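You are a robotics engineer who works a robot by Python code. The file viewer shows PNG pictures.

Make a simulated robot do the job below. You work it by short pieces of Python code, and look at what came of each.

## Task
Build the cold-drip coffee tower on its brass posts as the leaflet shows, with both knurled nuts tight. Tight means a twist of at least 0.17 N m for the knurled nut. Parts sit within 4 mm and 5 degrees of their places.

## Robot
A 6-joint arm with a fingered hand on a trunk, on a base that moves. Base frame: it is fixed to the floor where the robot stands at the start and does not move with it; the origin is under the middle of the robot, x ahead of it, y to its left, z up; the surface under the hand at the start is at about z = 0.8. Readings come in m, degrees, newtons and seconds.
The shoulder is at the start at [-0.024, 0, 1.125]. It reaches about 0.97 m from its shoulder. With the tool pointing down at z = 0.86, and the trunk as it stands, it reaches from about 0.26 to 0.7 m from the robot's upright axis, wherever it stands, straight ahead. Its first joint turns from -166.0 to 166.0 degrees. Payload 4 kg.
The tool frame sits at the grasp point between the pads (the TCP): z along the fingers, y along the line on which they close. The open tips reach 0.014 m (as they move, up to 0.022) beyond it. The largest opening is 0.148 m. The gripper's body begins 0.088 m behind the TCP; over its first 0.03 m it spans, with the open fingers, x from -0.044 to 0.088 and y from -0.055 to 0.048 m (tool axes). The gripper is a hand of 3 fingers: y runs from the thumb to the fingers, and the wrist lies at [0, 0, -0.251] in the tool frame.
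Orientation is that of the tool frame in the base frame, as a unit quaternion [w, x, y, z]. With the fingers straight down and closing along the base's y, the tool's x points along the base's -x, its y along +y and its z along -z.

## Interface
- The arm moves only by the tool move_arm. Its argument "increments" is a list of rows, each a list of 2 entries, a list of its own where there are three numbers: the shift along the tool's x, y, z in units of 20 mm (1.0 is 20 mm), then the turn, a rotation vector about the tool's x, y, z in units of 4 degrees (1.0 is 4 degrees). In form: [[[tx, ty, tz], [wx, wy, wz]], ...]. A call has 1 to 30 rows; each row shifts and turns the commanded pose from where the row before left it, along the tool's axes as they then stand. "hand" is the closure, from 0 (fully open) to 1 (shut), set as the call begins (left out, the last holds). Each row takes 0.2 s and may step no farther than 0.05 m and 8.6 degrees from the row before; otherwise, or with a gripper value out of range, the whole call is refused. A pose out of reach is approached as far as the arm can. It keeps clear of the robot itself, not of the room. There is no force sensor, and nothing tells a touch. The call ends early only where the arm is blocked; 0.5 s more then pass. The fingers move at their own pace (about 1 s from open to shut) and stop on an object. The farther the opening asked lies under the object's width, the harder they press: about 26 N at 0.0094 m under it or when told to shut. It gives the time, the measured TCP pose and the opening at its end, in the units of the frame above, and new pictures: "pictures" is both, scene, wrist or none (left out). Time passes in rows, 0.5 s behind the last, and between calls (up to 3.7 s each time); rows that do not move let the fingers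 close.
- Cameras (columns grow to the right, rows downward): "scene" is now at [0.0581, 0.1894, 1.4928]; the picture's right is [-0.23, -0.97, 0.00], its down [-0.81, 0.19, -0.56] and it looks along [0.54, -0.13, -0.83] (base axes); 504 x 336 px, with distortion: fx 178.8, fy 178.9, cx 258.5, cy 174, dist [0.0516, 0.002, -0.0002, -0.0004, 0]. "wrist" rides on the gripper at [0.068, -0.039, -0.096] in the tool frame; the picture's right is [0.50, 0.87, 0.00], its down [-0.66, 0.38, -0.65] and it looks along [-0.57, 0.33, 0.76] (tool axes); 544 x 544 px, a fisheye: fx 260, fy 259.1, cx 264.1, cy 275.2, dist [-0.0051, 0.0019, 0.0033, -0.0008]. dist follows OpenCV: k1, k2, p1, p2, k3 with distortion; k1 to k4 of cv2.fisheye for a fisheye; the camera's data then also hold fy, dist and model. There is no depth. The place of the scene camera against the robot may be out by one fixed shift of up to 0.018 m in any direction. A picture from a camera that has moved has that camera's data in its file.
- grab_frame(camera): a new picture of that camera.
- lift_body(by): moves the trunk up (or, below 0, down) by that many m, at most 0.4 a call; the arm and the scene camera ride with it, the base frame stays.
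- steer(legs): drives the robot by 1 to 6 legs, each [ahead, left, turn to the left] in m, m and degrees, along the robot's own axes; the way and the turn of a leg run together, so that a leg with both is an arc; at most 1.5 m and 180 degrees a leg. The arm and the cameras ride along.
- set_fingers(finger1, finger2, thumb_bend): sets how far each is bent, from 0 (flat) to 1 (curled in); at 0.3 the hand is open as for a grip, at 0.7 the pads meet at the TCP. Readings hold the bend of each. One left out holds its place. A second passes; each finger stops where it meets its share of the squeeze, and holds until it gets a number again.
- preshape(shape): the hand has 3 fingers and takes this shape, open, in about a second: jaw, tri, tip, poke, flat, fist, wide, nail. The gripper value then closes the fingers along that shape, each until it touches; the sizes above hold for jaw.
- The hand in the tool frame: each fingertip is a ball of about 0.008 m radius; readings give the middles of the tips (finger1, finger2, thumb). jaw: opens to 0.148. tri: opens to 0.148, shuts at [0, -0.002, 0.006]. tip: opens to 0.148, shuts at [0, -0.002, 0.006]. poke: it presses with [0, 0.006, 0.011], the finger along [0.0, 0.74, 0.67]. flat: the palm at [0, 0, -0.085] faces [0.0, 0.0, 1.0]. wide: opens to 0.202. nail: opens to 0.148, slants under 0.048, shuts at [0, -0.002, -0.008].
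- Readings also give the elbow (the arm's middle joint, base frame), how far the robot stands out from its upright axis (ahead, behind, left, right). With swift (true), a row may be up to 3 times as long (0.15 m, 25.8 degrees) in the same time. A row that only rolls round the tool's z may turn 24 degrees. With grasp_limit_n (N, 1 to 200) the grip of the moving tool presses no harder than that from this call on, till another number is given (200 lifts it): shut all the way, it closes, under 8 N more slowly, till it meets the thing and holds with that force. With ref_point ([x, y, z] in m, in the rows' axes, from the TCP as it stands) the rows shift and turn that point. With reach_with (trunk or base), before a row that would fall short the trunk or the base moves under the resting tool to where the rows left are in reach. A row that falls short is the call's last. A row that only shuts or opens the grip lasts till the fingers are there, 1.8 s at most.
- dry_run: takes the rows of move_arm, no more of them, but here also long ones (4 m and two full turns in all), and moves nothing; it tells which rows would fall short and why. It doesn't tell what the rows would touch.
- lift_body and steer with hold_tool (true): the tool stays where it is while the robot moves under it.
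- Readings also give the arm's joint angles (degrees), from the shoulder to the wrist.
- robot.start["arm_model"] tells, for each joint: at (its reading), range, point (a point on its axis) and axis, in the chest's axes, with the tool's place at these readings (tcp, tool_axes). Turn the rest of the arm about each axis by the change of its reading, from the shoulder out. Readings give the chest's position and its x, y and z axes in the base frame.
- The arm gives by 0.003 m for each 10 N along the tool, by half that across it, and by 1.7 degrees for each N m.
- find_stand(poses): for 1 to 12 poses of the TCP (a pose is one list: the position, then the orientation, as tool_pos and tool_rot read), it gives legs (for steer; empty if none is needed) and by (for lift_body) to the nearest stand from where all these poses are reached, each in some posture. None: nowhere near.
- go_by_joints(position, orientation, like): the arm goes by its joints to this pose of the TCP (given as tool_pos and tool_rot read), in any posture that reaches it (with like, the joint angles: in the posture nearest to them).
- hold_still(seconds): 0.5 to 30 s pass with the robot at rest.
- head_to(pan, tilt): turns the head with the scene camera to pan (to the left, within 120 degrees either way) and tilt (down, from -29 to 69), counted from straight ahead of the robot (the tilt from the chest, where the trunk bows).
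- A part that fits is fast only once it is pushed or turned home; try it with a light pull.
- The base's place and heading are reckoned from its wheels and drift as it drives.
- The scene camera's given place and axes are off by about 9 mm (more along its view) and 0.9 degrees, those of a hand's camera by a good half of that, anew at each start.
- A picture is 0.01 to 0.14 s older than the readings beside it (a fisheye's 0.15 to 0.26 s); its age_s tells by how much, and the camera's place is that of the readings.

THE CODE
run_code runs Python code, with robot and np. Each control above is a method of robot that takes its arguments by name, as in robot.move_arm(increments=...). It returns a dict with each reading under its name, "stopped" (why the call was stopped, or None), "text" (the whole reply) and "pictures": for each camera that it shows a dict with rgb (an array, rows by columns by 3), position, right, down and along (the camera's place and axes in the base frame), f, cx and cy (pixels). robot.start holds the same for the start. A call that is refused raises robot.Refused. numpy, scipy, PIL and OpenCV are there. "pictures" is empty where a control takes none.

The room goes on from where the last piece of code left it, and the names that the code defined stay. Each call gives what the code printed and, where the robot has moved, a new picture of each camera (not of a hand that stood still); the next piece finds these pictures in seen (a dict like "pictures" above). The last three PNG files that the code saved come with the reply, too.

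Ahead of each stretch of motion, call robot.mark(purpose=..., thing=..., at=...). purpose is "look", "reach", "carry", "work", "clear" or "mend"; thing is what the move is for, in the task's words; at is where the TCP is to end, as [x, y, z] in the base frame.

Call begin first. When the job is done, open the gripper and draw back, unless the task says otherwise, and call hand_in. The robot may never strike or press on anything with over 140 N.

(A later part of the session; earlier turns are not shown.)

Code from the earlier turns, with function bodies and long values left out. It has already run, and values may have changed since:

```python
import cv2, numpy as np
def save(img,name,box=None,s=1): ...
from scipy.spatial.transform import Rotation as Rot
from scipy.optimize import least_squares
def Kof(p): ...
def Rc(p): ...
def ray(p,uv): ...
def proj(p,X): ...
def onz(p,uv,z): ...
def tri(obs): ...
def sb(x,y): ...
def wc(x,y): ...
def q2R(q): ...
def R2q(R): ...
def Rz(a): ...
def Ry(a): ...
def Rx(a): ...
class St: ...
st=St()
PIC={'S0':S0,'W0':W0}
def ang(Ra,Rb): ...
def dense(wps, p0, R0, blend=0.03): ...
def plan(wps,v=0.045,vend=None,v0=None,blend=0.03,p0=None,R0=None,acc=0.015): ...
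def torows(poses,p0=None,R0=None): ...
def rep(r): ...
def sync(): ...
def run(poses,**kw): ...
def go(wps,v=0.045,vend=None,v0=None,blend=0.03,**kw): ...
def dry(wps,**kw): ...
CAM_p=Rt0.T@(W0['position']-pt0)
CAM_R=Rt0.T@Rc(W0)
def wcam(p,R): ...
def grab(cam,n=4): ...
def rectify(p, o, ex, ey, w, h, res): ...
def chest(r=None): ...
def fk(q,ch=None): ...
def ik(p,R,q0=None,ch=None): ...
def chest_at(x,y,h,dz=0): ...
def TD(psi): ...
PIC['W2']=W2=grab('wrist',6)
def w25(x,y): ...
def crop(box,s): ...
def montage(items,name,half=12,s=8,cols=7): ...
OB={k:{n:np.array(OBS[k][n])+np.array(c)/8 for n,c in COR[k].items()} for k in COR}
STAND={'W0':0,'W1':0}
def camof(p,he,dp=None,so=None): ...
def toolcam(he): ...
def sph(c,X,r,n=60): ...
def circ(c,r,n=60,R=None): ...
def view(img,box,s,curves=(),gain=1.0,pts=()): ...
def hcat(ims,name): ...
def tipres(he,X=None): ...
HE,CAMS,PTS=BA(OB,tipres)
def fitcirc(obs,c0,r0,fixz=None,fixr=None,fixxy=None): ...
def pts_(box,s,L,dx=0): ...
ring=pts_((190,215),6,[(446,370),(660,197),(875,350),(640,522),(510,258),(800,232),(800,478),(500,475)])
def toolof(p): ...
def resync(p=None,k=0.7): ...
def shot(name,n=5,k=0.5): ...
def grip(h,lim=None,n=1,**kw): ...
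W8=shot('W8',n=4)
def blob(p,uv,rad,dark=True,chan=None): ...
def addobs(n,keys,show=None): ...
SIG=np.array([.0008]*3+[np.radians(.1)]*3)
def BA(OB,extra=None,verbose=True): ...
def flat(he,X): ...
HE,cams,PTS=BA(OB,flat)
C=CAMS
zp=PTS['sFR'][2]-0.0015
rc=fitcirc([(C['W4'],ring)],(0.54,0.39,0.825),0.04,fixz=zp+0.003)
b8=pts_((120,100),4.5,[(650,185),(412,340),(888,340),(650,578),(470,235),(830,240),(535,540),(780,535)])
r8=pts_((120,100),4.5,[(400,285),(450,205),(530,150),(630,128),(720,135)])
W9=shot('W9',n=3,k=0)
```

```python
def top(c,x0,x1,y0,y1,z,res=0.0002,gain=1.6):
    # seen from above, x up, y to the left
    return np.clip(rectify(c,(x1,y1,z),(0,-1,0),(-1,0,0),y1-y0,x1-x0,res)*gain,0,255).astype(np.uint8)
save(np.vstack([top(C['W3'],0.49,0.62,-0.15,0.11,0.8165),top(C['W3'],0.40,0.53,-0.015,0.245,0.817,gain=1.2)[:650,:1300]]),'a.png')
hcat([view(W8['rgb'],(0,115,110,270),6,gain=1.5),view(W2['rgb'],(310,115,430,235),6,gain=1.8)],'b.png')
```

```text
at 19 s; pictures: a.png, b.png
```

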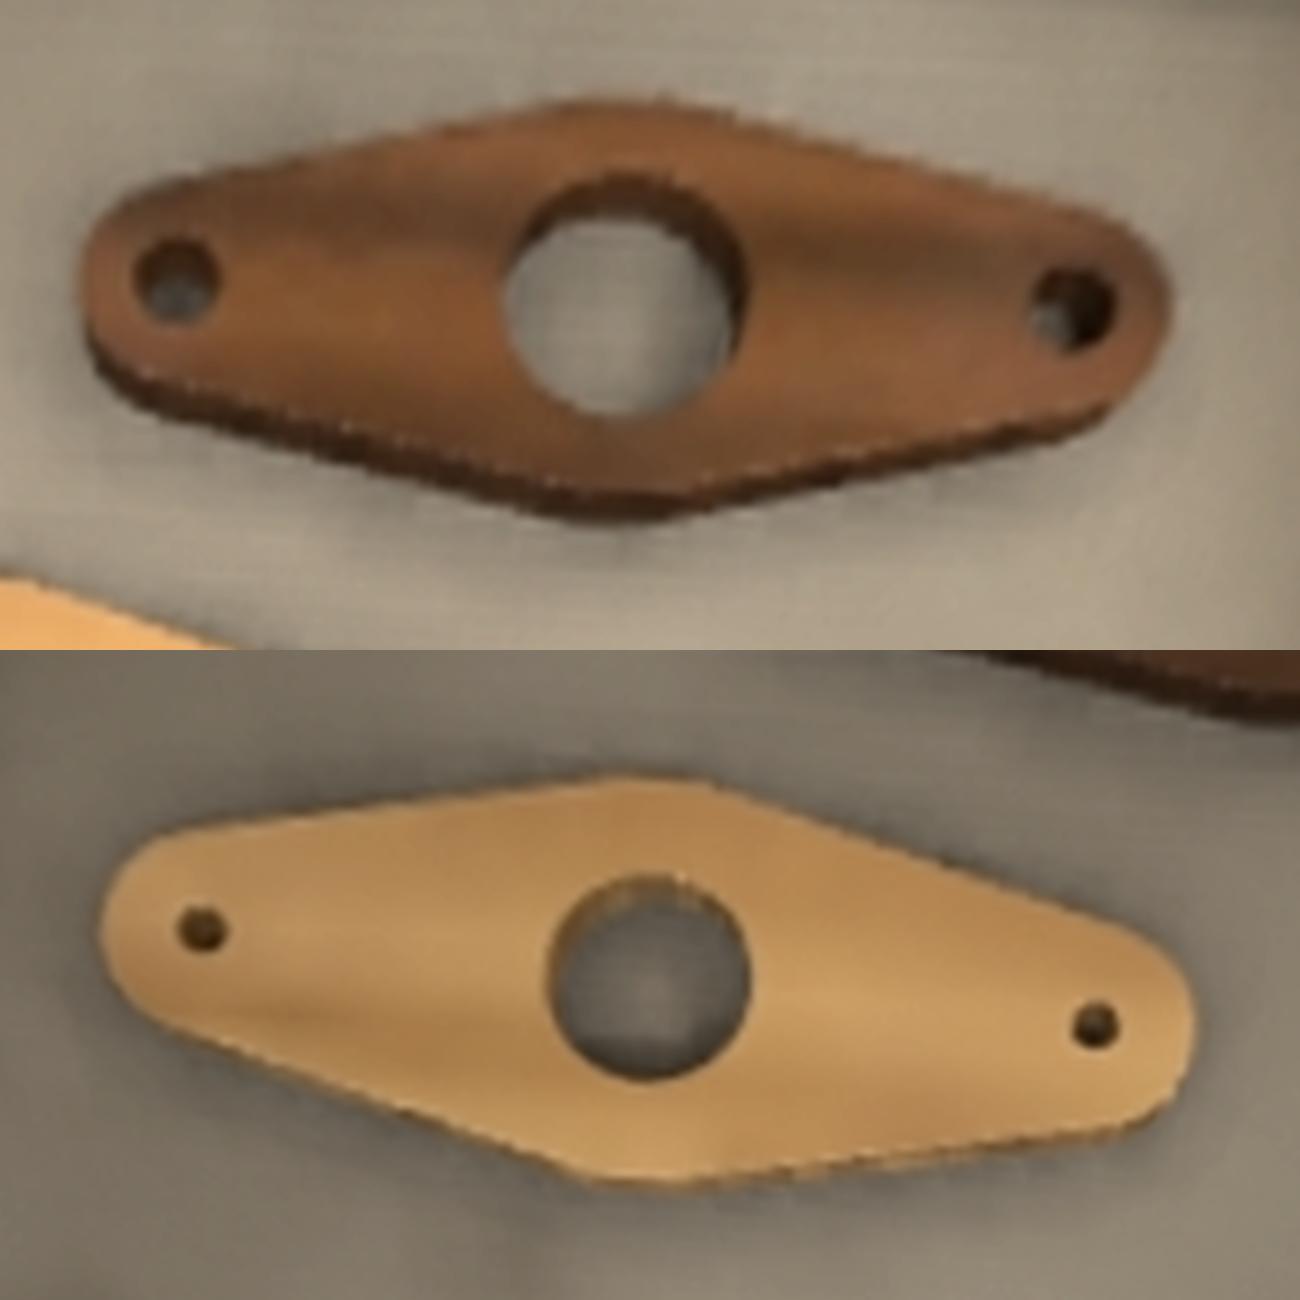

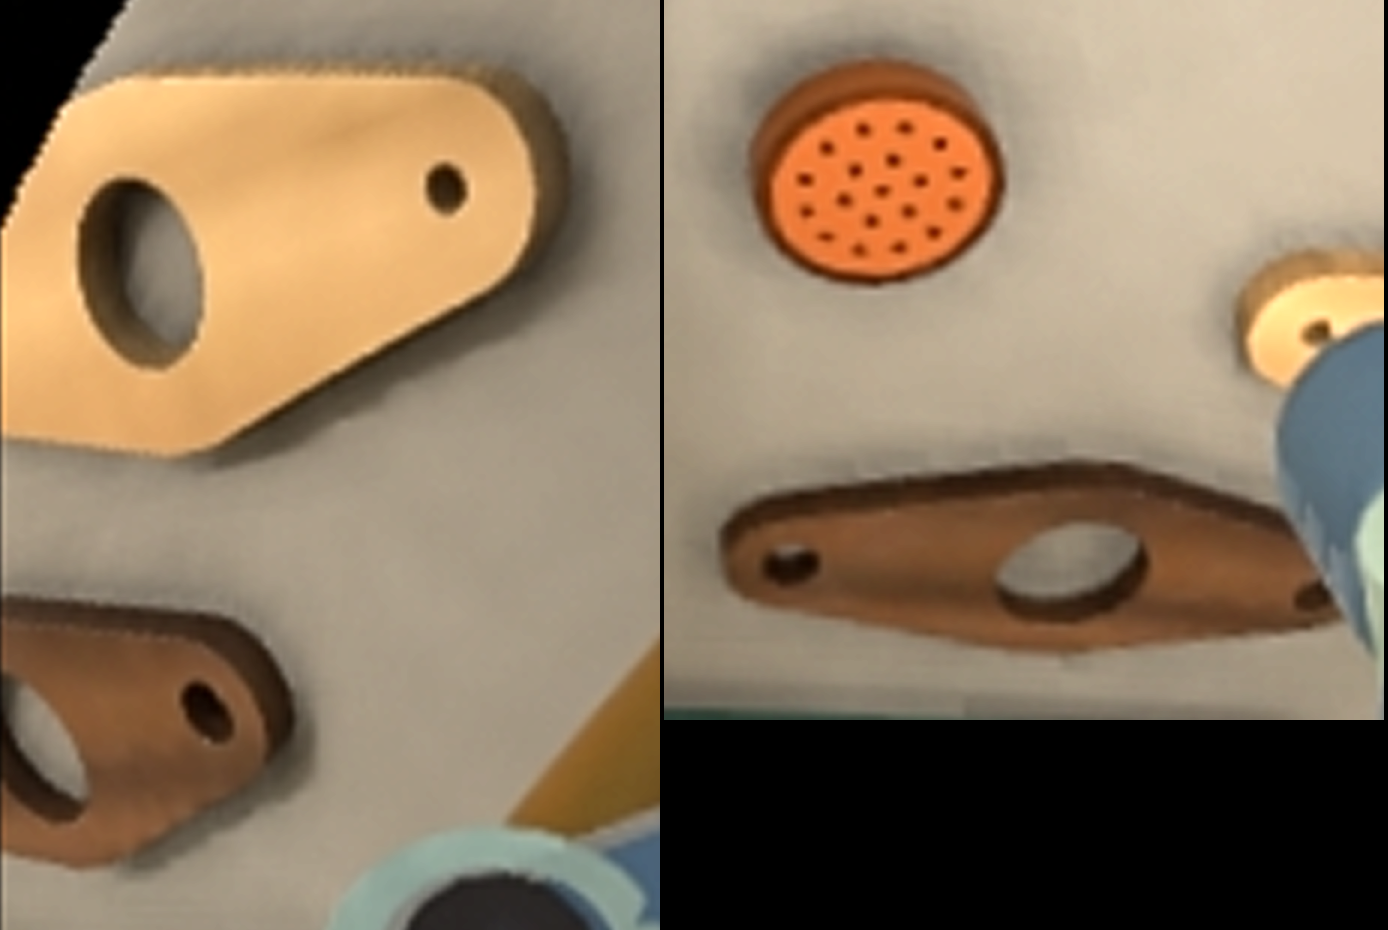

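```python
tcm=toolcam(HE)
def planehit(c,uv,n,d):
    r=ray(c,uv); o=c['position']; return o+r*(d-n@o)/(n@r)
n1=np.array([0.5,-0.866,0])
for uv in [(471,276),(447,202),(434,276),(369,225),(469,276),(411,214)]:
    X=planehit(tcm,uv,n1,0.0095); print(uv,'r',round(X@[0.866,0.5,0],4),'z',round(X[2],4))
FD=np.array([[0.866,0.5,0],[-0.866,0.5,0],[0,-1,0]])
def handsph(w):
    r=w/2+0.008; S=[]
    for d in FD:
        kn=min(0.078,r+0.032)
        ch=[(0.04,-0.095),(kn,-0.045),(r+0.003,0.004)]
        for a,b in zip(ch[:-1],ch[1:]):
            for t in np.linspace(0,1,5): S.append(np.r_[d*(a[0]+t*(b[0]-a[0]))+[0,0,a[1]+t*(b[1]-a[1])],0.011])
    S+=[[0.072,-0.042,-0.105,0.022],[0.055,-0.032,-0.13,0.015]]+[[0,0,z,0.052] for z in (-0.12,-0.14,-0.16)]+[[0,0,-0.2,0.045],[0,0,-0.251,0.06]]
    return np.array(S)
PR=np.array([0.5315,0.3002]);PL=np.array([0.5455,0.4794])
OBST={'postR':(PR,0.82,1.152,0.012),'postL':(PL,0.82,1.152,0.012),'carafe':((PR+PL)/2,0.82,0.952,0.03),'tube':(np.array([0.605,-0.205]),0.8,0.905,0.03),'filter':(np.array([0.358,0.129]),0.8,0.88,0.008),'globe':(np.array([0.775,0.235]),0.8,0.97,0.045),
'leaf':(np.array([0.47,-0.19]),0.8,1.06,0.02),'leafb':(np.array([0.40,-0.18]),0.8,0.95,0.015)}
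def cyl(X,o):
    c,z0,z1,r=o; d=np.hypot(X[:,0]-c[0],X[:,1]-c[1])-r; h=np.maximum(X[:,2]-z1,z0-X[:,2])
    return np.where((d>0)&(h>0),np.hypot(d,h),np.maximum(d,h))
def clear(poses,w,held=None,skip=(),q=None,ch=None,p0=None,R0=None):
    S=handsph(w); best={}; q=np.array(st.r['joint angles']) if q is None else q; prev=(st.p if p0 is None else p0,st.R if R0 is None else R0); emax=0; Q=[]
    if held is not None: S=np.vstack([S,held])
    for i,(p,R) in enumerate(poses):
        q,e=ik(p,R,q,ch); emax=max(emax,e); Q.append(q); pts=fk(q,ch)[2]
        arm=np.array([pts[5]+(pts[3]-pts[5])*t for t in np.linspace(0.1,1,8)])
        for t in (0.5,1):
            X=np.vstack([S[:,:3]@R.T+prev[0]+(p-prev[0])*t,arm]); rr=np.r_[S[:,3],np.full(8,0.055)]
            for k,o in OBST.items():
                if k in skip: continue
                d=cyl(X,o)-rr; j=d.argmin()
                if k not in best or d[j]<best[k][0]: best[k]=(round(float(d[j]),3),i,int(j))
        prev=(p,R)
    Q=np.array(Q); print(len(poses),'rows; clear',{k:v for k,v in best.items() if v[0]<0.06},'ik',round(emax,1),'qend',q.round(),'J7',Q[:,6].min().round(),Q[:,6].max().round(),'J6min',np.abs(Q[:,5]).min().round())
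    return q
DB=np.array([0.561,-0.0152]);psD=-1.85
gp=DB+0.008*np.array([np.cos(np.radians(psD)),np.sin(np.radians(psD))])
W=[((0.538,0.39,0.995),TD(57)),((0.42,0.385,1.0),TD(55)),((0.395,0.29,0.99),TD(40)),((0.44,0.14,0.95),TD(15)),((gp[0]-0.003,gp[1],0.89),TD(psD)),((gp[0],gp[1],0.865),TD(psD))]
ps=plan(W,blend=0.035,v0=0.01); clear(ps,0.095); dry(W,blend=0.035)
```

```text
(471, 276) r 0.0677 z -0.0536
(447, 202) r 0.0793 z -0.022
(434, 276) r 0.0588 z -0.0484
(369, 225) r 0.0499 z -0.0161
(469, 276) r 0.0672 z -0.0533
(411, 214) r 0.0651 z -0.02
17 rows; clear {'postR': (0.019, 0, 24), 'postL': (0.023, 0, 4), 'carafe': (0.017, 0, 29), 'filter': (0.057, 10, 29)} ik 0.0 qend [ 18.  42.   0.  88.   3.  43. -18.] J7 -30.0 -17.0 J6min 37.0
17 every row is in reach
fingertips at the last pose, as now bent (base frame): [[0.588, 0.013, 0.859], [0.586, -0.045, 0.86], [0.539, -0.014, 0.859]]
at 19 s; pictures: scene, wrist
```

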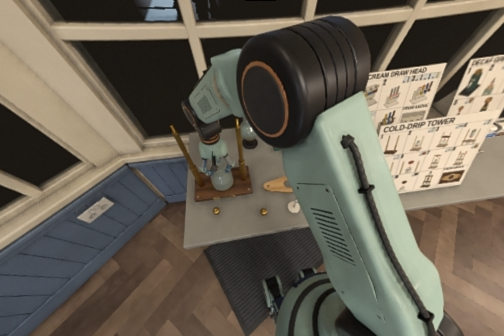

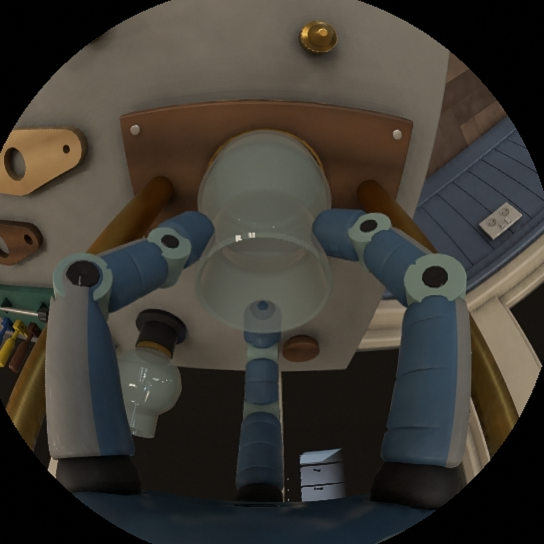

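```python
robot.mark(purpose='clear',thing='carafe',at=[0.42,0.385,1.0])
r=grip(0.38,n=1)
Wa=shot('Wa',n=2,k=0.5)
hcat([view(Wa['rgb'],(120,100,420,360),3,gain=1.8)],'a.png')
```

```text
t=20.3 pos [0.5392 0.3888 0.9362] err mm [-0.3 -1.2  1.2] rot err [0.03 0.11 0.01] w 0.0917 J [-24.7, 34.4, 0.0, 89.2, -4.0, 49.6, -30.0] stopped None
[0.45, 0.45, 0.45] [[0.0468, 0.0271, 0.0058], [-0.0468, 0.0267, 0.0062], [-0.0003, -0.0532, 0.0062]]
resync [-0.8 -1.8  0.3] [0.06 0.11 0.02]
at 20 s; pictures: scene, wrist, a.png
```

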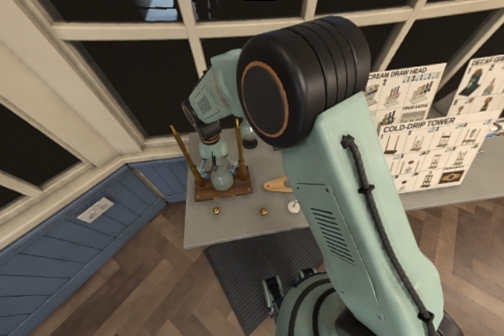

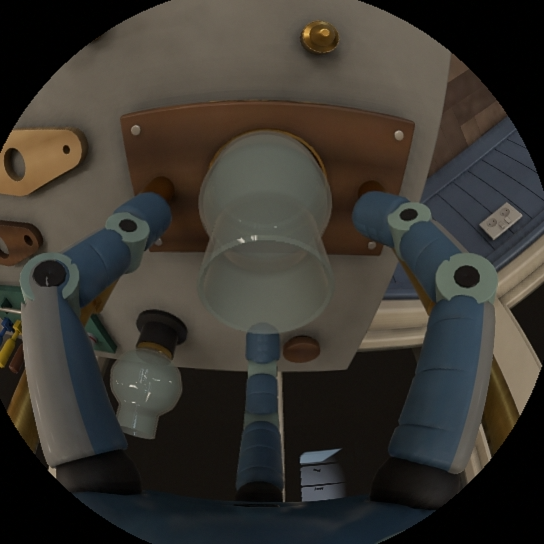

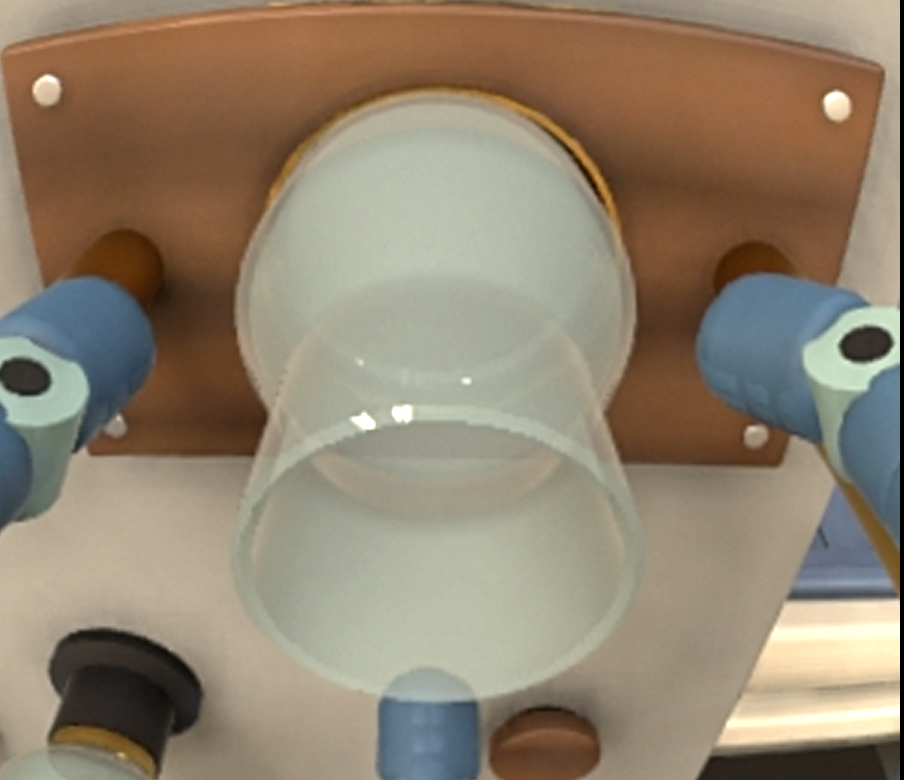

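```python
gp=DB+0.009*np.array([np.cos(np.radians(psD)),np.sin(np.radians(psD))])
robot.mark(purpose='clear',thing='carafe',at=[0.42,0.385,1.0])
W=[((0.538,0.39,0.997),TD(57)),((0.42,0.385,1.0),TD(55)),((0.39,0.29,0.99),TD(40)),((0.44,0.14,0.95),TD(15)),((gp[0]-0.003,gp[1],0.885),TD(psD)),((gp[0],gp[1],0.85),TD(psD))]
ps=plan(W,blend=0.035,v0=0.01); clear(ps,0.128)
robot.mark(purpose='reach',thing='dark shelf',at=[gp[0],gp[1],0.82])
r=run(ps,hand=0.135); print(r['fingertips'])
Wb=shot('Wb',n=5,k=0.5)
hcat([view(Wb['rgb'],(0,0,544,544),2.5,gain=1.5)],'a.png')
```

```text
18 rows; clear {'postR': (0.019, 0, 24), 'postL': (0.024, 0, 6), 'carafe': (0.031, 3, 19), 'filter': (0.053, 11, 29)} ik 0.0 qend [ 18.  44.   0.  88.   3.  42. -18.] J7 -30.0 -17.0 J6min 37.0
t=24.4 pos [ 0.5713 -0.0152  0.85  ] err mm [1.3 0.3 0. ] rot err [ 0.32 -0.17  0.23] w 0.1282 J [17.7, 43.6, 0.0, 87.3, 4.0, 41.9, -19.0] stopped None
[[0.0624, 0.0365, 0.0053], [-0.0618, 0.0361, 0.006], [-0.0005, -0.0725, 0.0057]]
resync [ 1.   0.3 -0.1] [ 0.35 -0.15  0.26]
at 24 s; pictures: scene, wrist, a.png
```

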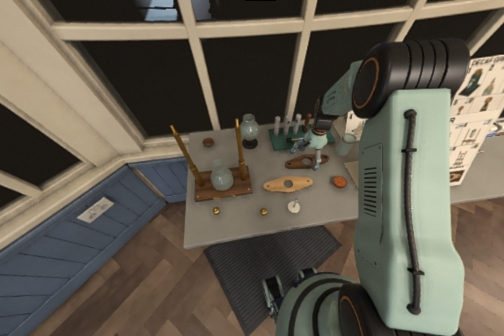

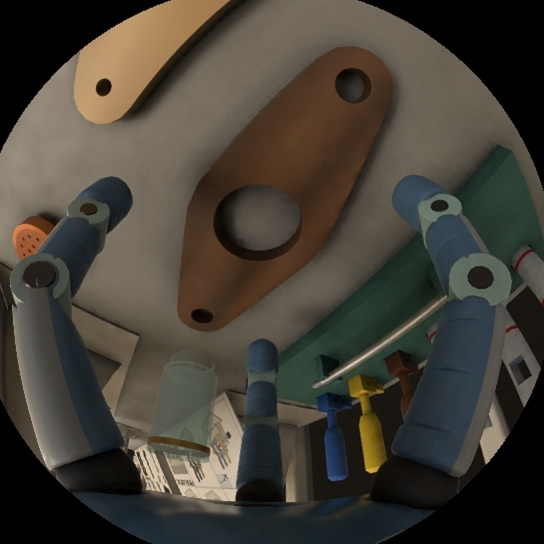

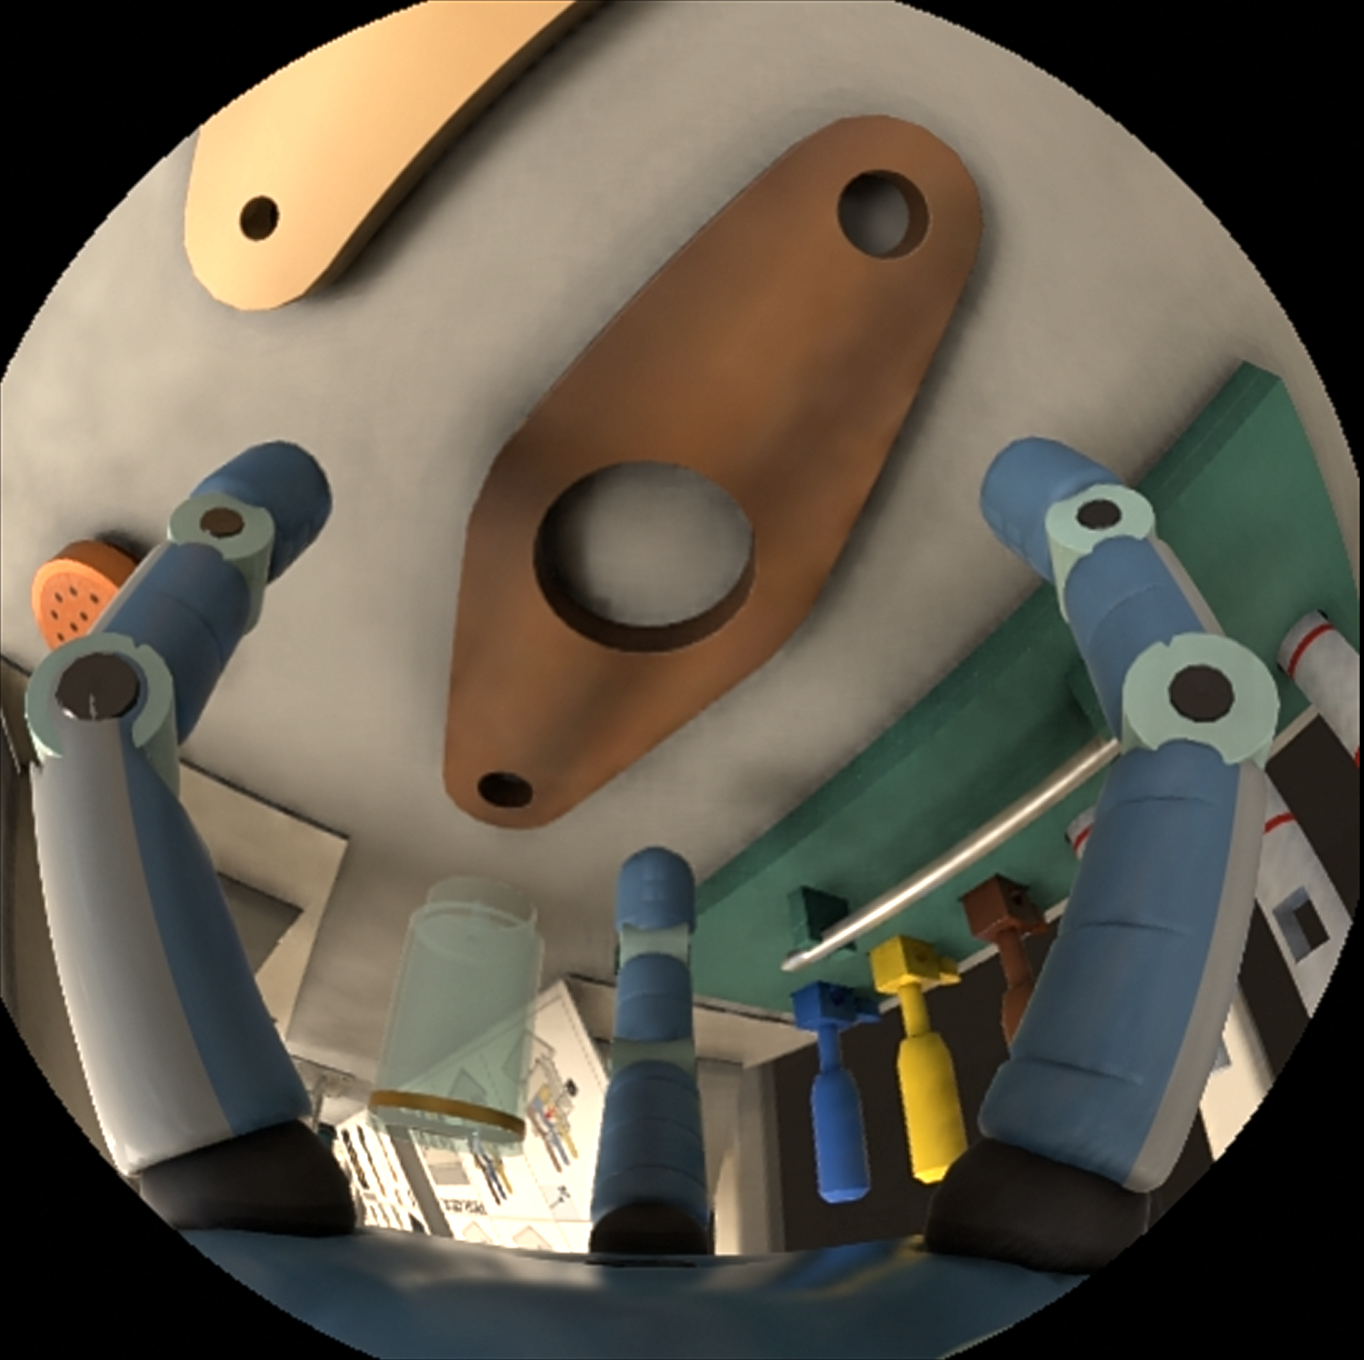

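```python
from scipy.ndimage import map_coordinates, gaussian_filter
def edges(cam,X,Nn,search=3.0,chan=(1,0,-1),sign=0,minmag=4,sig=0.7):
    # X: 3D outline points, Nn: outward 3D normals. returns pixel edge points and strengths
    g=gaussian_filter(cam['rgb'].astype(float)@np.array(chan,float),sig)
    a=proj(cam,X); n=proj(cam,X+1e-4*Nn)-a
    t=np.gradient(a,axis=0); t/=np.linalg.norm(t,axis=1)[:,None]; m=np.stack([t[:,1],-t[:,0]],1); m*=np.sign((m*n).sum(1))[:,None]
    s=np.arange(-search,search+.01,0.1); Q=a[:,None,:]+s[None,:,None]*m[:,None,:]
    v=map_coordinates(g,[Q[...,1],Q[...,0]],order=3,mode='nearest'); dv=np.gradient(v,0.1,axis=1)
    dv=np.abs(dv) if sign==0 else dv*sign
    j=dv.argmax(1); mag=dv[np.arange(len(j)),j]; ok=(mag>minmag)&(j>1)&(j<len(s)-2)
    return Q[np.arange(len(j)),j][ok],mag[ok]
def autocirc(cam,c,r,fixr=None,fixz=True,search=(4,2,1.2),arc=None,n=72,**kw):
    c=np.array(c,float)
    for se in search:
        t=np.linspace(0,2*np.pi,n,endpoint=False) if arc is None else np.radians(np.linspace(arc[0],arc[1],n))
        N=np.stack([np.cos(t),np.sin(t),0*t],1); uv,mag=edges(cam,c+r*N,N,se,**kw)
        c,r,e=fitcirc([(cam,uv)],c,r,fixz=c[2] if fixz else None,fixr=fixr)
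    return c,r,e,uv
c=CAMS['Wb']; out={}
for k,uv,r0 in [('dL',w25(883,214),0.0086),('dR',w25(505,790),0.0086),('dC',w25(644,556),0.0245),('lR',w25(259,218),0.0046)]:
    out[k]=autocirc(c,onz(c,uv,0.8165),r0,chan=(1,0,-0.7),sign=1,search=(3,1.5,1)); print(k,out[k][:3],len(out[k][3]))
c3=CAMS['W3']; o3={}
for k,X,r0 in [('dL',(0.564,0.0744),0.0086),('dR',(0.5582,-0.1048),0.0086),('dC',(0.561,-0.0152),0.0245)]:
    o3[k]=autocirc(c3,np.r_[X,0.8165],r0,chan=(1,0,-0.7),sign=1,search=(1.5,1,1)); print(k,o3[k][:3])
hcat([view(Wb['rgb'],(170,40,400,340),4,[o[3] for o in out.values()]+[proj(c,circ(o[0],o[1],30)) for o in out.values()],gain=1.8)],'a.png')
```

```text
dL (array([0.5695, 0.0766, 0.8165]), 0.0089, 0.09) 72
dR (array([ 0.5641, -0.1026,  0.8165]), 0.0086, 0.13) 72
dC (array([ 0.5668, -0.0133,  0.8165]), 0.0248, 0.2) 72
lR (array([0.4598, 0.0276, 0.8165]), 0.0047, 0.06) 72
dL (array([0.5639, 0.0746, 0.8165]), 0.0085, 0.09)
dR (array([ 0.5585, -0.1044,  0.8165]), 0.0085, 0.09)
dC (array([ 0.5609, -0.015 ,  0.8165]), 0.0247, 0.17)
at 24 s; pictures: a.png
```

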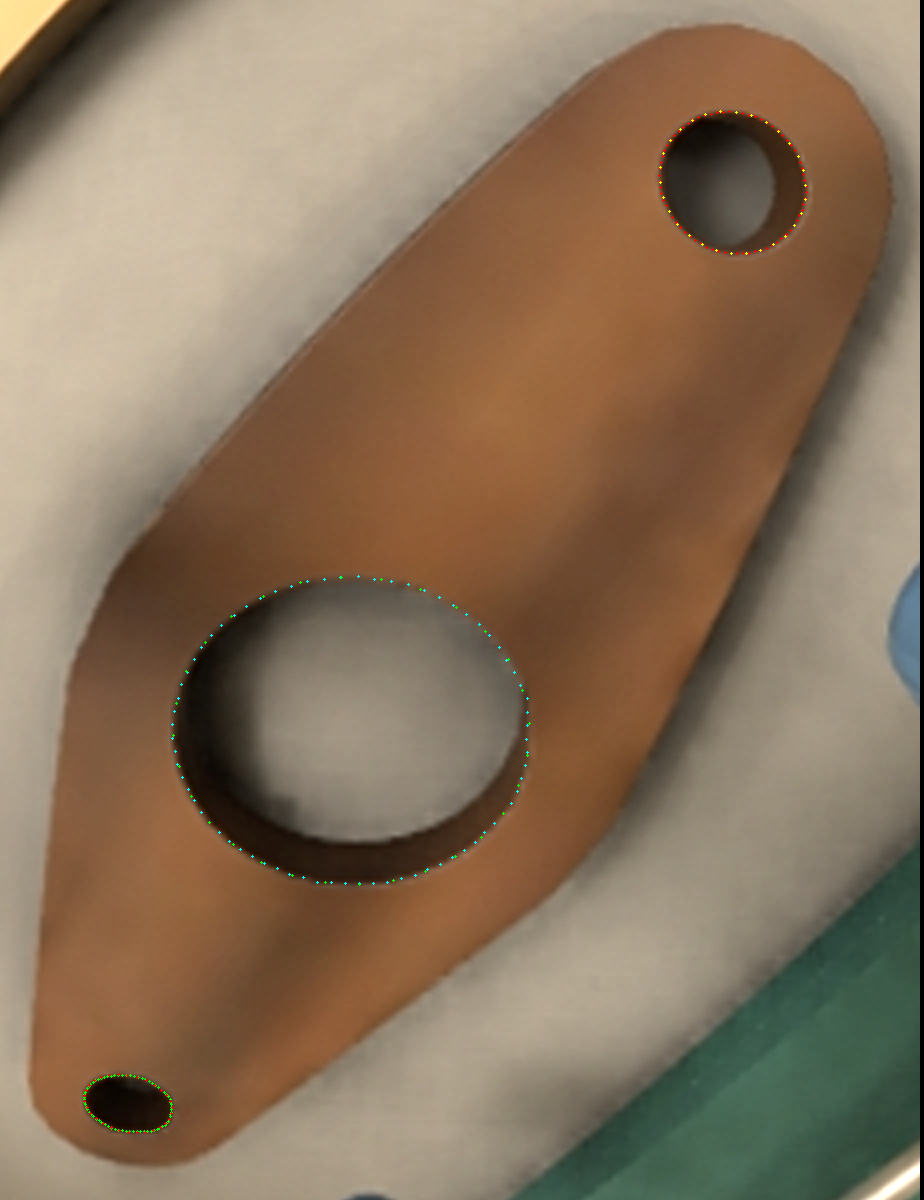

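```python
for k in out: OB.setdefault(k,{})['Wb']=proj(CAMS['Wb'],out[k][0])
for k in o3: OB[k]['W3']=proj(c3,o3[k][0])
for k,r0 in [('dR',0.0085),('dC',0.0247)]:
    o=autocirc(CAMS['W2'],o3[k][0],r0,chan=(1,0,-0.7),sign=1,search=(2,1,1)); print(o[:3]); OB[k]['W2']=proj(CAMS['W2'],o[0])
OB['g1']['Wb']=np.array(w25(1280,377))
addobs('Wa',['sFR','sFL','lL']); addobs('W9',['sFR','sFL','lL'])
montage([(k+' '+n,PIC[n],uv) for k in OB for n,uv in OB[k].items() if n>'W8' or k in('dR','g1')],'a.png')
def flat(he,X):
    return np.r_[tipres(he)*0.6,(X['lL'][2]-X['lR'][2])/.0003,(X['sFL'][2]-X['sFR'][2])/.0003,(X['sBR'][2]-X['sFR'][2])/.0005,(X['dL'][2]-X['lL'][2])/.001,(X['dL'][2]-X['dR'][2])/.0003,(X['dC']-(X['dL']+X['dR'])/2)/.0002]
HE,cams,PTS=BA(OB,flat); CAMS.update(cams); print(tipres(HE),tipres.x)
```

```text
(array([ 0.5587, -0.105 ,  0.8165]), 0.0081, 0.24)
(array([ 0.5599, -0.016 ,  0.8165]), 0.0246, 0.17)
Wa sFR [-0.3  1.2]
Wa sFL [0.6 1.1]
Wa lL [-0.6  1. ]
W9 sFR [-0.7  1.2]
W9 sFL [-1.1  0.7]
W9 lL [-0.5  0.9]
he mm [-2.9851  4.8496  4.7439] +- [0.9718 0.7287 2.5836] deg [ 0.3514 -0.7604  0.4609] +- [0.0967 0.1092 0.1062] so [ 0.0007  0.0009 -0.0001  0.0004] cost 46.19565138059407
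W0 [-0.3 -0.3 -0.4] [ 0.02 -0.02 -0.13]
W1 [0.3 0.3 0.4] [ 0.04 -0.03  0.07]
W2 [ 0.2 -0.2 -0.1] [ 0.04 -0.   -0.01]
W3 [ 0.2 -1.1  0.9] [-0.12 -0.09  0.  ]
W4 [ 1.2 -1.3 -0.1] [-0.12 -0.04  0.02]
W5c [ 1.2  0.2 -0.5] [ 0.05 -0.02 -0.05]
W6 [-1.3  0.3 -0.9] [-0.01  0.09  0.05]
W7 [-0.4  0.7 -0.7] [0.05 0.05 0.02]
W8 [0.1 0.1 2.2] [-0.   -0.01 -0.03]
W9 [-0.1  0.8  0.5] [0.05 0.   0.02]
Wa [-0.   0.  -0.7] [0.02 0.   0.  ]
Wb [-1.1  0.1  0.3] [-0.04  0.12 -0.04]
lL [0.4788 0.2034 0.8164] {}
lR [0.46   0.0245 0.8163] {}
dL [0.5691 0.0732 0.8163] {}
sFR [0.4809 0.2895 0.8262] {}
sFL [0.4969 0.4969 0.8263] {}
sBR [0.5897 0.2804 0.8262] {}
or [ 0.4211 -0.105   0.8246] {}
ft [0.3626 0.1283 0.877 ] {'W0': [0.0, -0.9]}
lf [ 0.3278 -0.1676  0.8114] {}
g1 [0.6697 0.1158 0.821 ] {}
dR [ 0.5642 -0.106   0.8164] {}
dC [ 0.5667 -0.0163  0.8162] {}
[ 1.4456 -0.6583  2.3812 -4.3224 -1.1494  2.8719 -0.4453 -1.0306] [ 0.0018 -0.0052]
at 24 s; pictures: a.png
```

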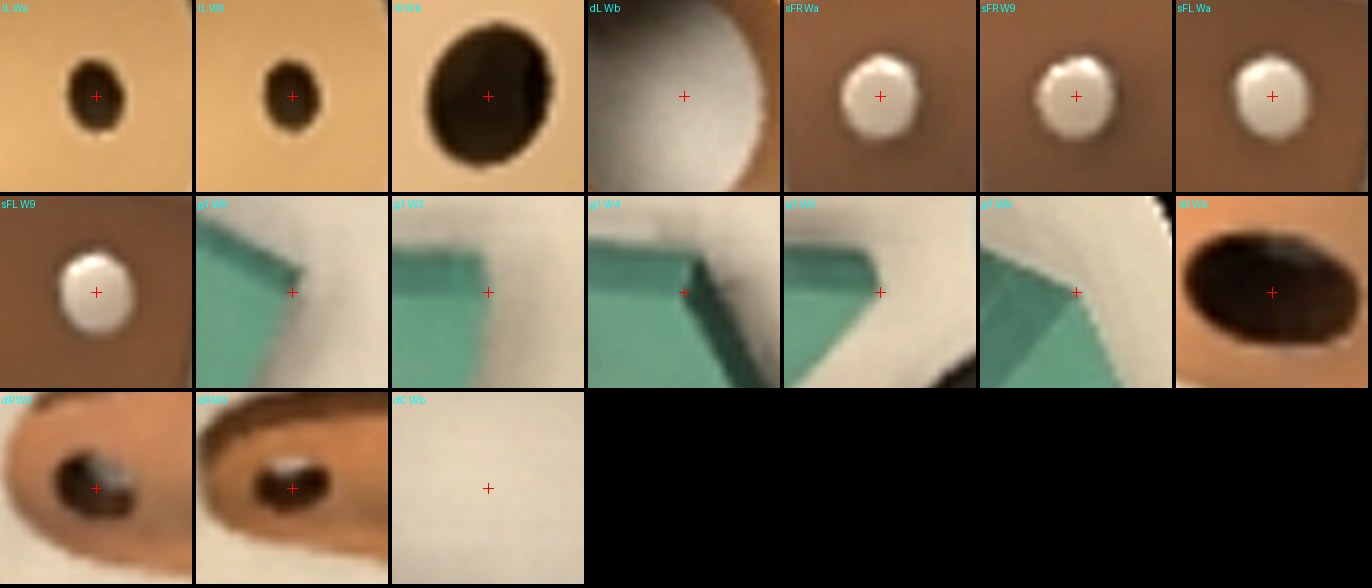

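```python
def toolBA(c):
    Rt=Rc(c)@CAM_R.T@Rot.from_rotvec(HE[3:6]).as_matrix().T; return c['position']-Rt@(CAM_p+HE[:3]),Rt
def pnp(n,obs,setst=0,sig=0.25):
    p=PIC[n]; X=np.array([PTS[k] if isinstance(k,str) else k for k,uv in obs]); UV=np.array([uv for k,uv in obs])
    s=least_squares(lambda d:np.r_[((proj(camof(p,HE,d),X).reshape(-1,2)-UV)/sig).ravel(),d/SIG],np.zeros(6),x_scale=1e-3)
    CAMS[n]=camof(p,HE,s.x); tp,tR=toolBA(CAMS[n])
    print('pnp',n,(s.x[:3]*1e3).round(1),np.degrees(s.x[3:]).round(2),'res',np.abs(s.fun[:-6]*sig).max().round(2),'tool',tp,'-cmd',((tp-st.p)*1e3).round(1),np.degrees(Rot.from_matrix(tR@st.R.T).as_rotvec()).round(2))
    if setst:
        st.p=st.p+setst*(tp-st.p); st.R=Rot.from_rotvec(setst*Rot.from_matrix(tR@st.R.T).as_rotvec()).as_matrix()@st.R
    return tp,tR
pnp('Wb',[(k,OB[k]['Wb']) for k in ('dL','dR','dC','lR','g1')],setst=0.8)
DB=PTS['dC'][:2]; d=PTS['dL']-PTS['dR']; psD=np.degrees(np.arctan2(d[1],d[0]))-90; print(psD,np.linalg.norm(d))
gp=DB+0.009*np.array([np.cos(np.radians(psD)),np.sin(np.radians(psD))])
robot.mark(purpose='reach',thing='dark shelf',at=[gp[0],gp[1],0.819])
r=go([((gp[0],gp[1],0.835),TD(psD)),((gp[0],gp[1],0.8185),TD(psD))],v=0.012,vend=0.003,blend=0.008)
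Wc=shot('Wc',n=3,k=0)
def holes(n,keys,show=True,srch=(4,1.5,1)):
    c=CAMS[n]; ob=[]; cv=[]
    for k in keys:
        o=autocirc(c,PTS[k],{'dL':0.0087,'dR':0.0087,'dC':0.0247,'lL':0.0047,'lR':0.0047,'lC':0.0205}[k],chan=(1,0,-0.7),sign=1,search=srch); print(k,o[:3]); ob.append((k,proj(c,o[0]))); cv.append(o[3])
    return ob,cv
ob,cv=holes('Wc',['dL','dR','dC']); pnp('Wc',ob)
hcat([view(Wc['rgb'],(0,0,544,544),2.2,cv,gain=1.5)],'a.png')
```

```text
pnp Wb [-1.1  0.1  0.3] [-0.04  0.12 -0.04] res 0.19 tool [ 0.5695 -0.0152  0.8501] -cmd [-1.   0.1  0.2] [0.17 0.06 0.12]
-1.5668249818629647 0.17932609177166592
t=25.4 pos [ 0.578  -0.0163  0.8176] err mm [ 2.3  0.3 -0.9] rot err [-0.25 -0.24 -0.22] w 0.1282 J [17.3, 47.7, 0.0, 85.1, 3.2, 39.8, -18.2] stopped None
cam-tool err [ 1.7 -0.   0. ] [-0.05 -0.04  0.04]
dL (array([0.5699, 0.0721, 0.8163]), 0.0087, 0.13)
dR (array([ 0.565 , -0.1039,  0.8164]), 0.0084, 0.13)
dC (array([ 0.5674, -0.016 ,  0.8162]), 0.0244, 0.21)
pnp Wc [-1.1  0.8  1.5] [-0.04  0.02  0.01] res 0.11 tool [ 0.5762 -0.0159  0.8201] -cmd [0.5 0.7 1.6] [-0.09 -0.02  0.05]
at 25 s; pictures: scene, wrist, a.png
```

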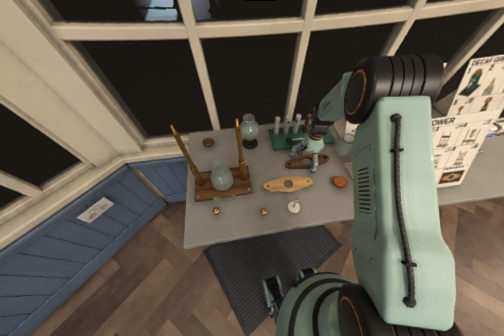

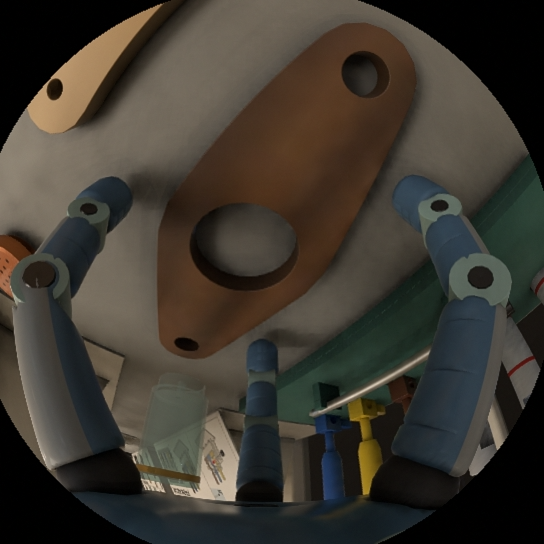

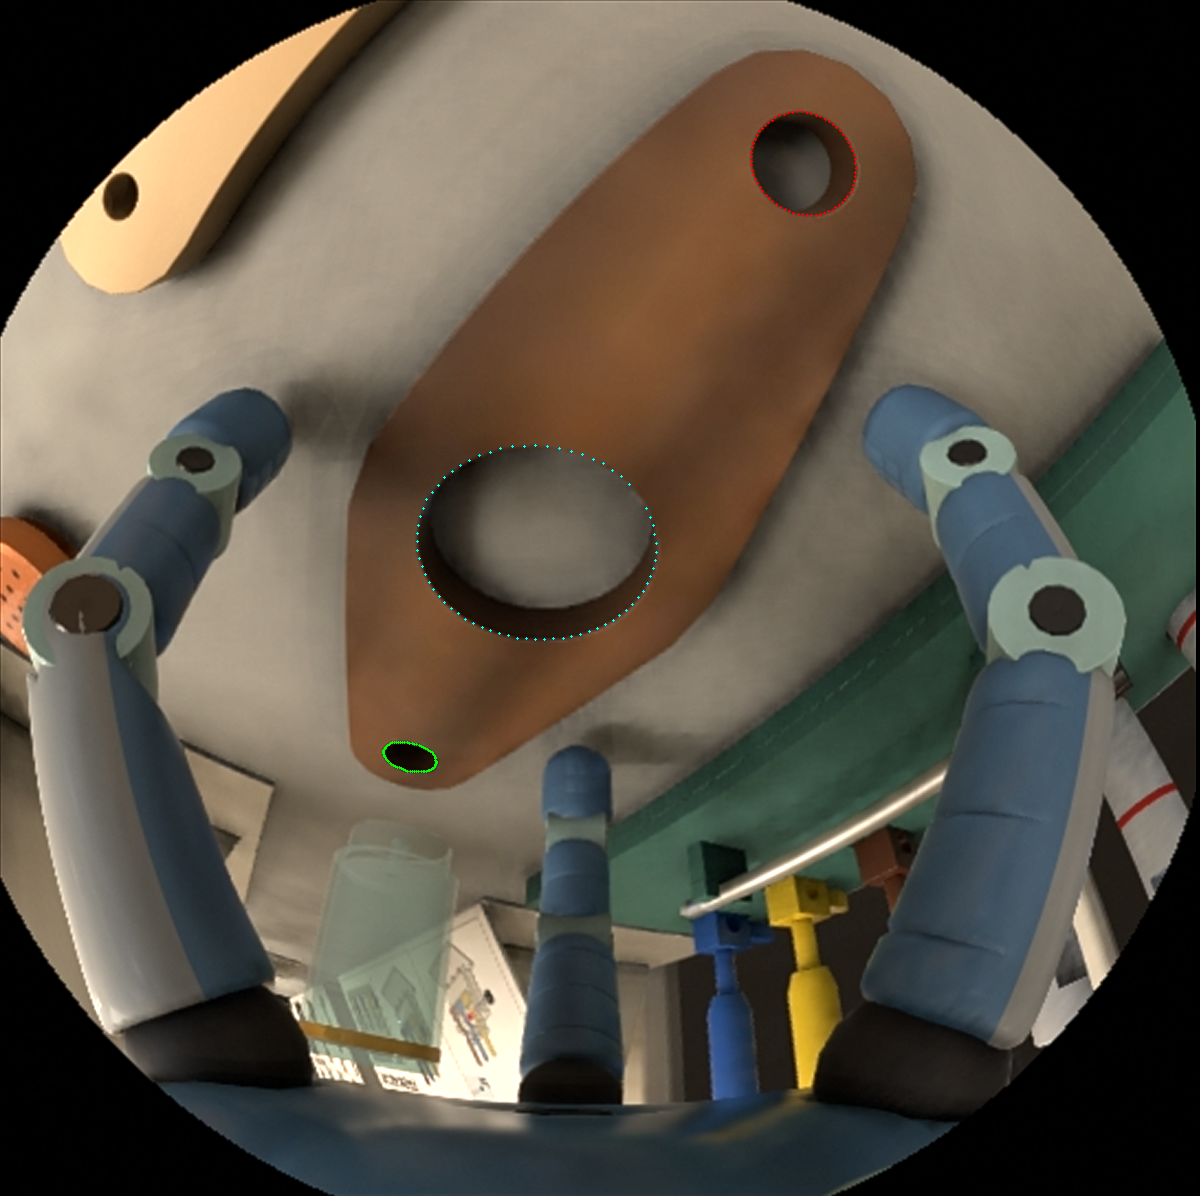

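```python
c=CAMS['Wc']
o=autocirc(c,np.r_[DB,0.8063],0.0247,fixr=0.0247,arc=(230,330),chan=(1,1,1),sign=-1,search=(3,1.5)); print(o[:3], fitcirc([(c,o[3])],np.r_[DB,0.8063],0.0247,fixr=0.0247,fixxy=DB))
r=go([((gp[0],gp[1],0.8155),TD(psD))],v=0.003)
Wd=shot('Wd',n=3,k=0)
ob,cv=holes('Wd',['dL','dR','dC']); pnp('Wd',ob)
hcat([view(Wd['rgb'],(60,150,480,400),3,gain=1.8)],'a.png')
```

```text
(array([ 0.5664, -0.015 ,  0.8063]), 0.0247, 0.17) (array([ 0.5667, -0.0163,  0.8049]), 0.0247, 0.18)
t=25.9 pos [ 0.578  -0.0158  0.815 ] err mm [ 2.3  0.8 -0.5] rot err [-0.25 -0.24 -0.22] w 0.1282 J [17.3, 48.0, 0.0, 85.1, 3.3, 39.5, -18.2] stopped None
cam-tool err [ 1.1 -1.1 -2.4] [-0.13  0.02  0.01]
dL (array([0.5692, 0.0708, 0.8163]), 0.0085, 0.13)
dR (array([ 0.5643, -0.101 ,  0.8164]), 0.0082, 0.11)
dC (array([ 0.5668, -0.0152,  0.8162]), 0.0238, 0.23)
pnp Wd [-1.1  1.6  3.6] [-0.05  0.    0.03] res 0.16 tool [ 0.5758 -0.0161  0.8167] -cmd [0.1 0.4 1.2] [-0.19  0.02  0.04]
at 26 s; pictures: scene, wrist, a.png
```

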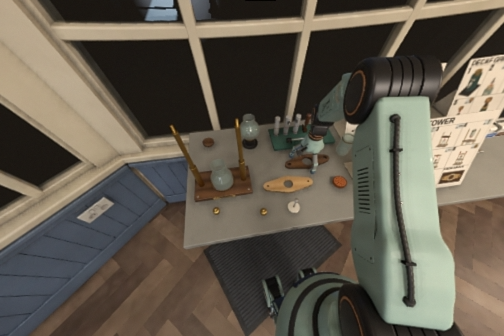

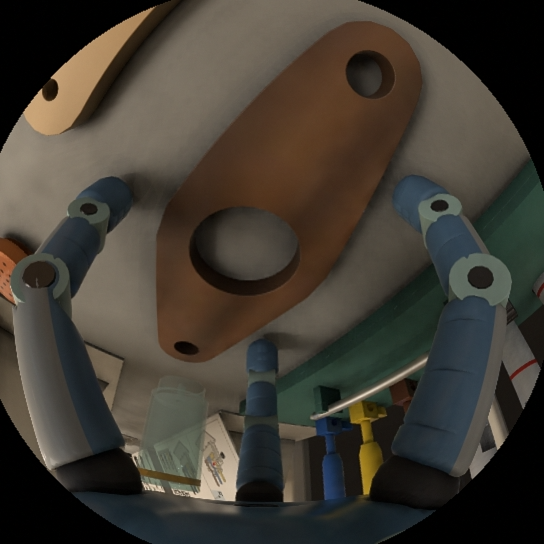

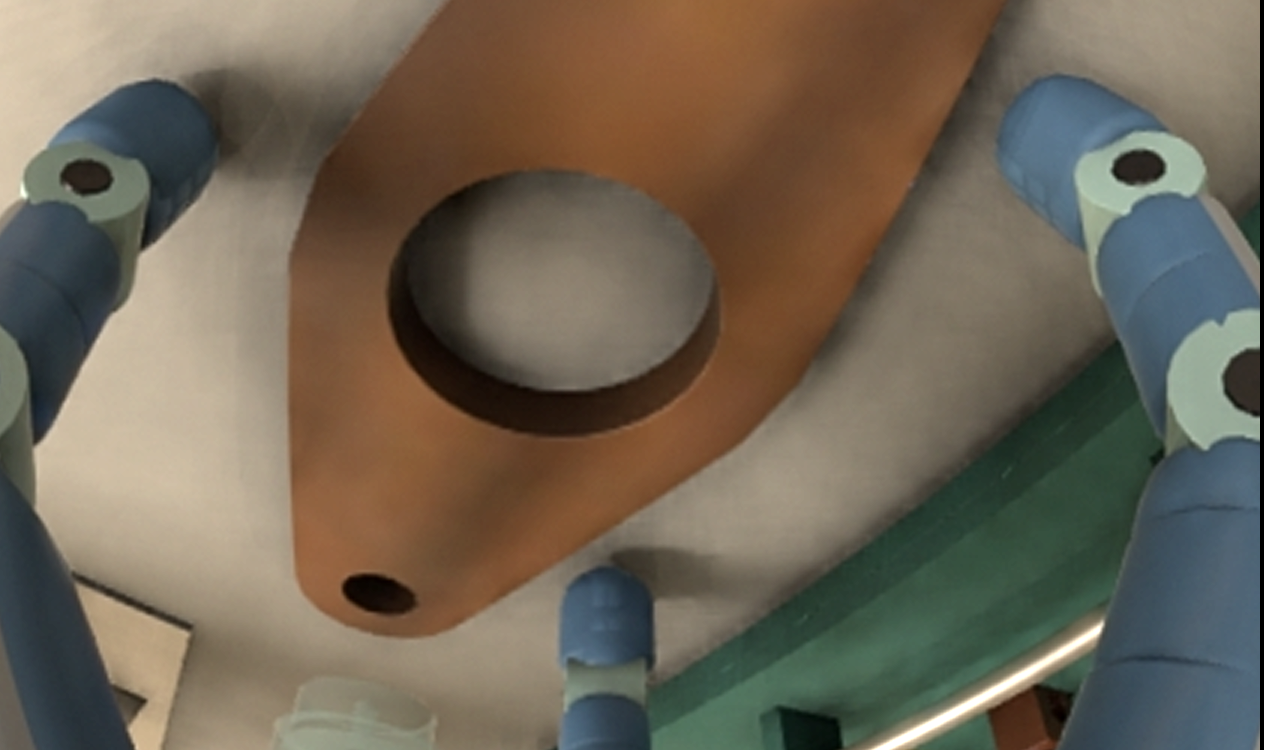

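```python
SIG=np.array([.0011]*3+[np.radians(.1)]*3)
r=go([((gp[0],gp[1],0.813),TD(psD))],v=0.003)
We=shot('We',n=3,k=0); print(r['fingertips'])
ob,cv=holes('We',['dL','dR','dC'],srch=(6,2,1)); pnp('We',ob)
hcat([view(We['rgb'],(60,150,480,400),3,gain=1.8)],'a.png')
```

```text
t=26.6 pos [ 0.5778 -0.015   0.812 ] err mm [ 2.1  1.6 -1. ] rot err [-0.08 -0.24 -0.05] w 0.1282 J [17.2, 48.1, 0.0, 85.1, 3.5, 39.4, -18.4] stopped None
cam-tool err [3.1 1.1 0.9] [-0.01 -0.2  -0.01]
[[0.0624, 0.0365, 0.0053], [-0.0618, 0.0361, 0.006], [-0.0005, -0.0725, 0.0057]]
dL (array([0.5723, 0.0737, 0.8163]), 0.009, 0.12)
dR (array([ 0.567 , -0.1072,  0.8164]), 0.0087, 0.16)
dC (array([ 0.5696, -0.0169,  0.8162]), 0.0251, 0.22)
pnp We [-2.7 -0.2 -1. ] [-0.05  0.04  0.04] res 0.12 tool [ 0.576  -0.0157  0.8129] -cmd [ 0.4  0.9 -0.1] [-0.06 -0.16  0.04]
at 27 s; pictures: scene, wrist, a.png
```

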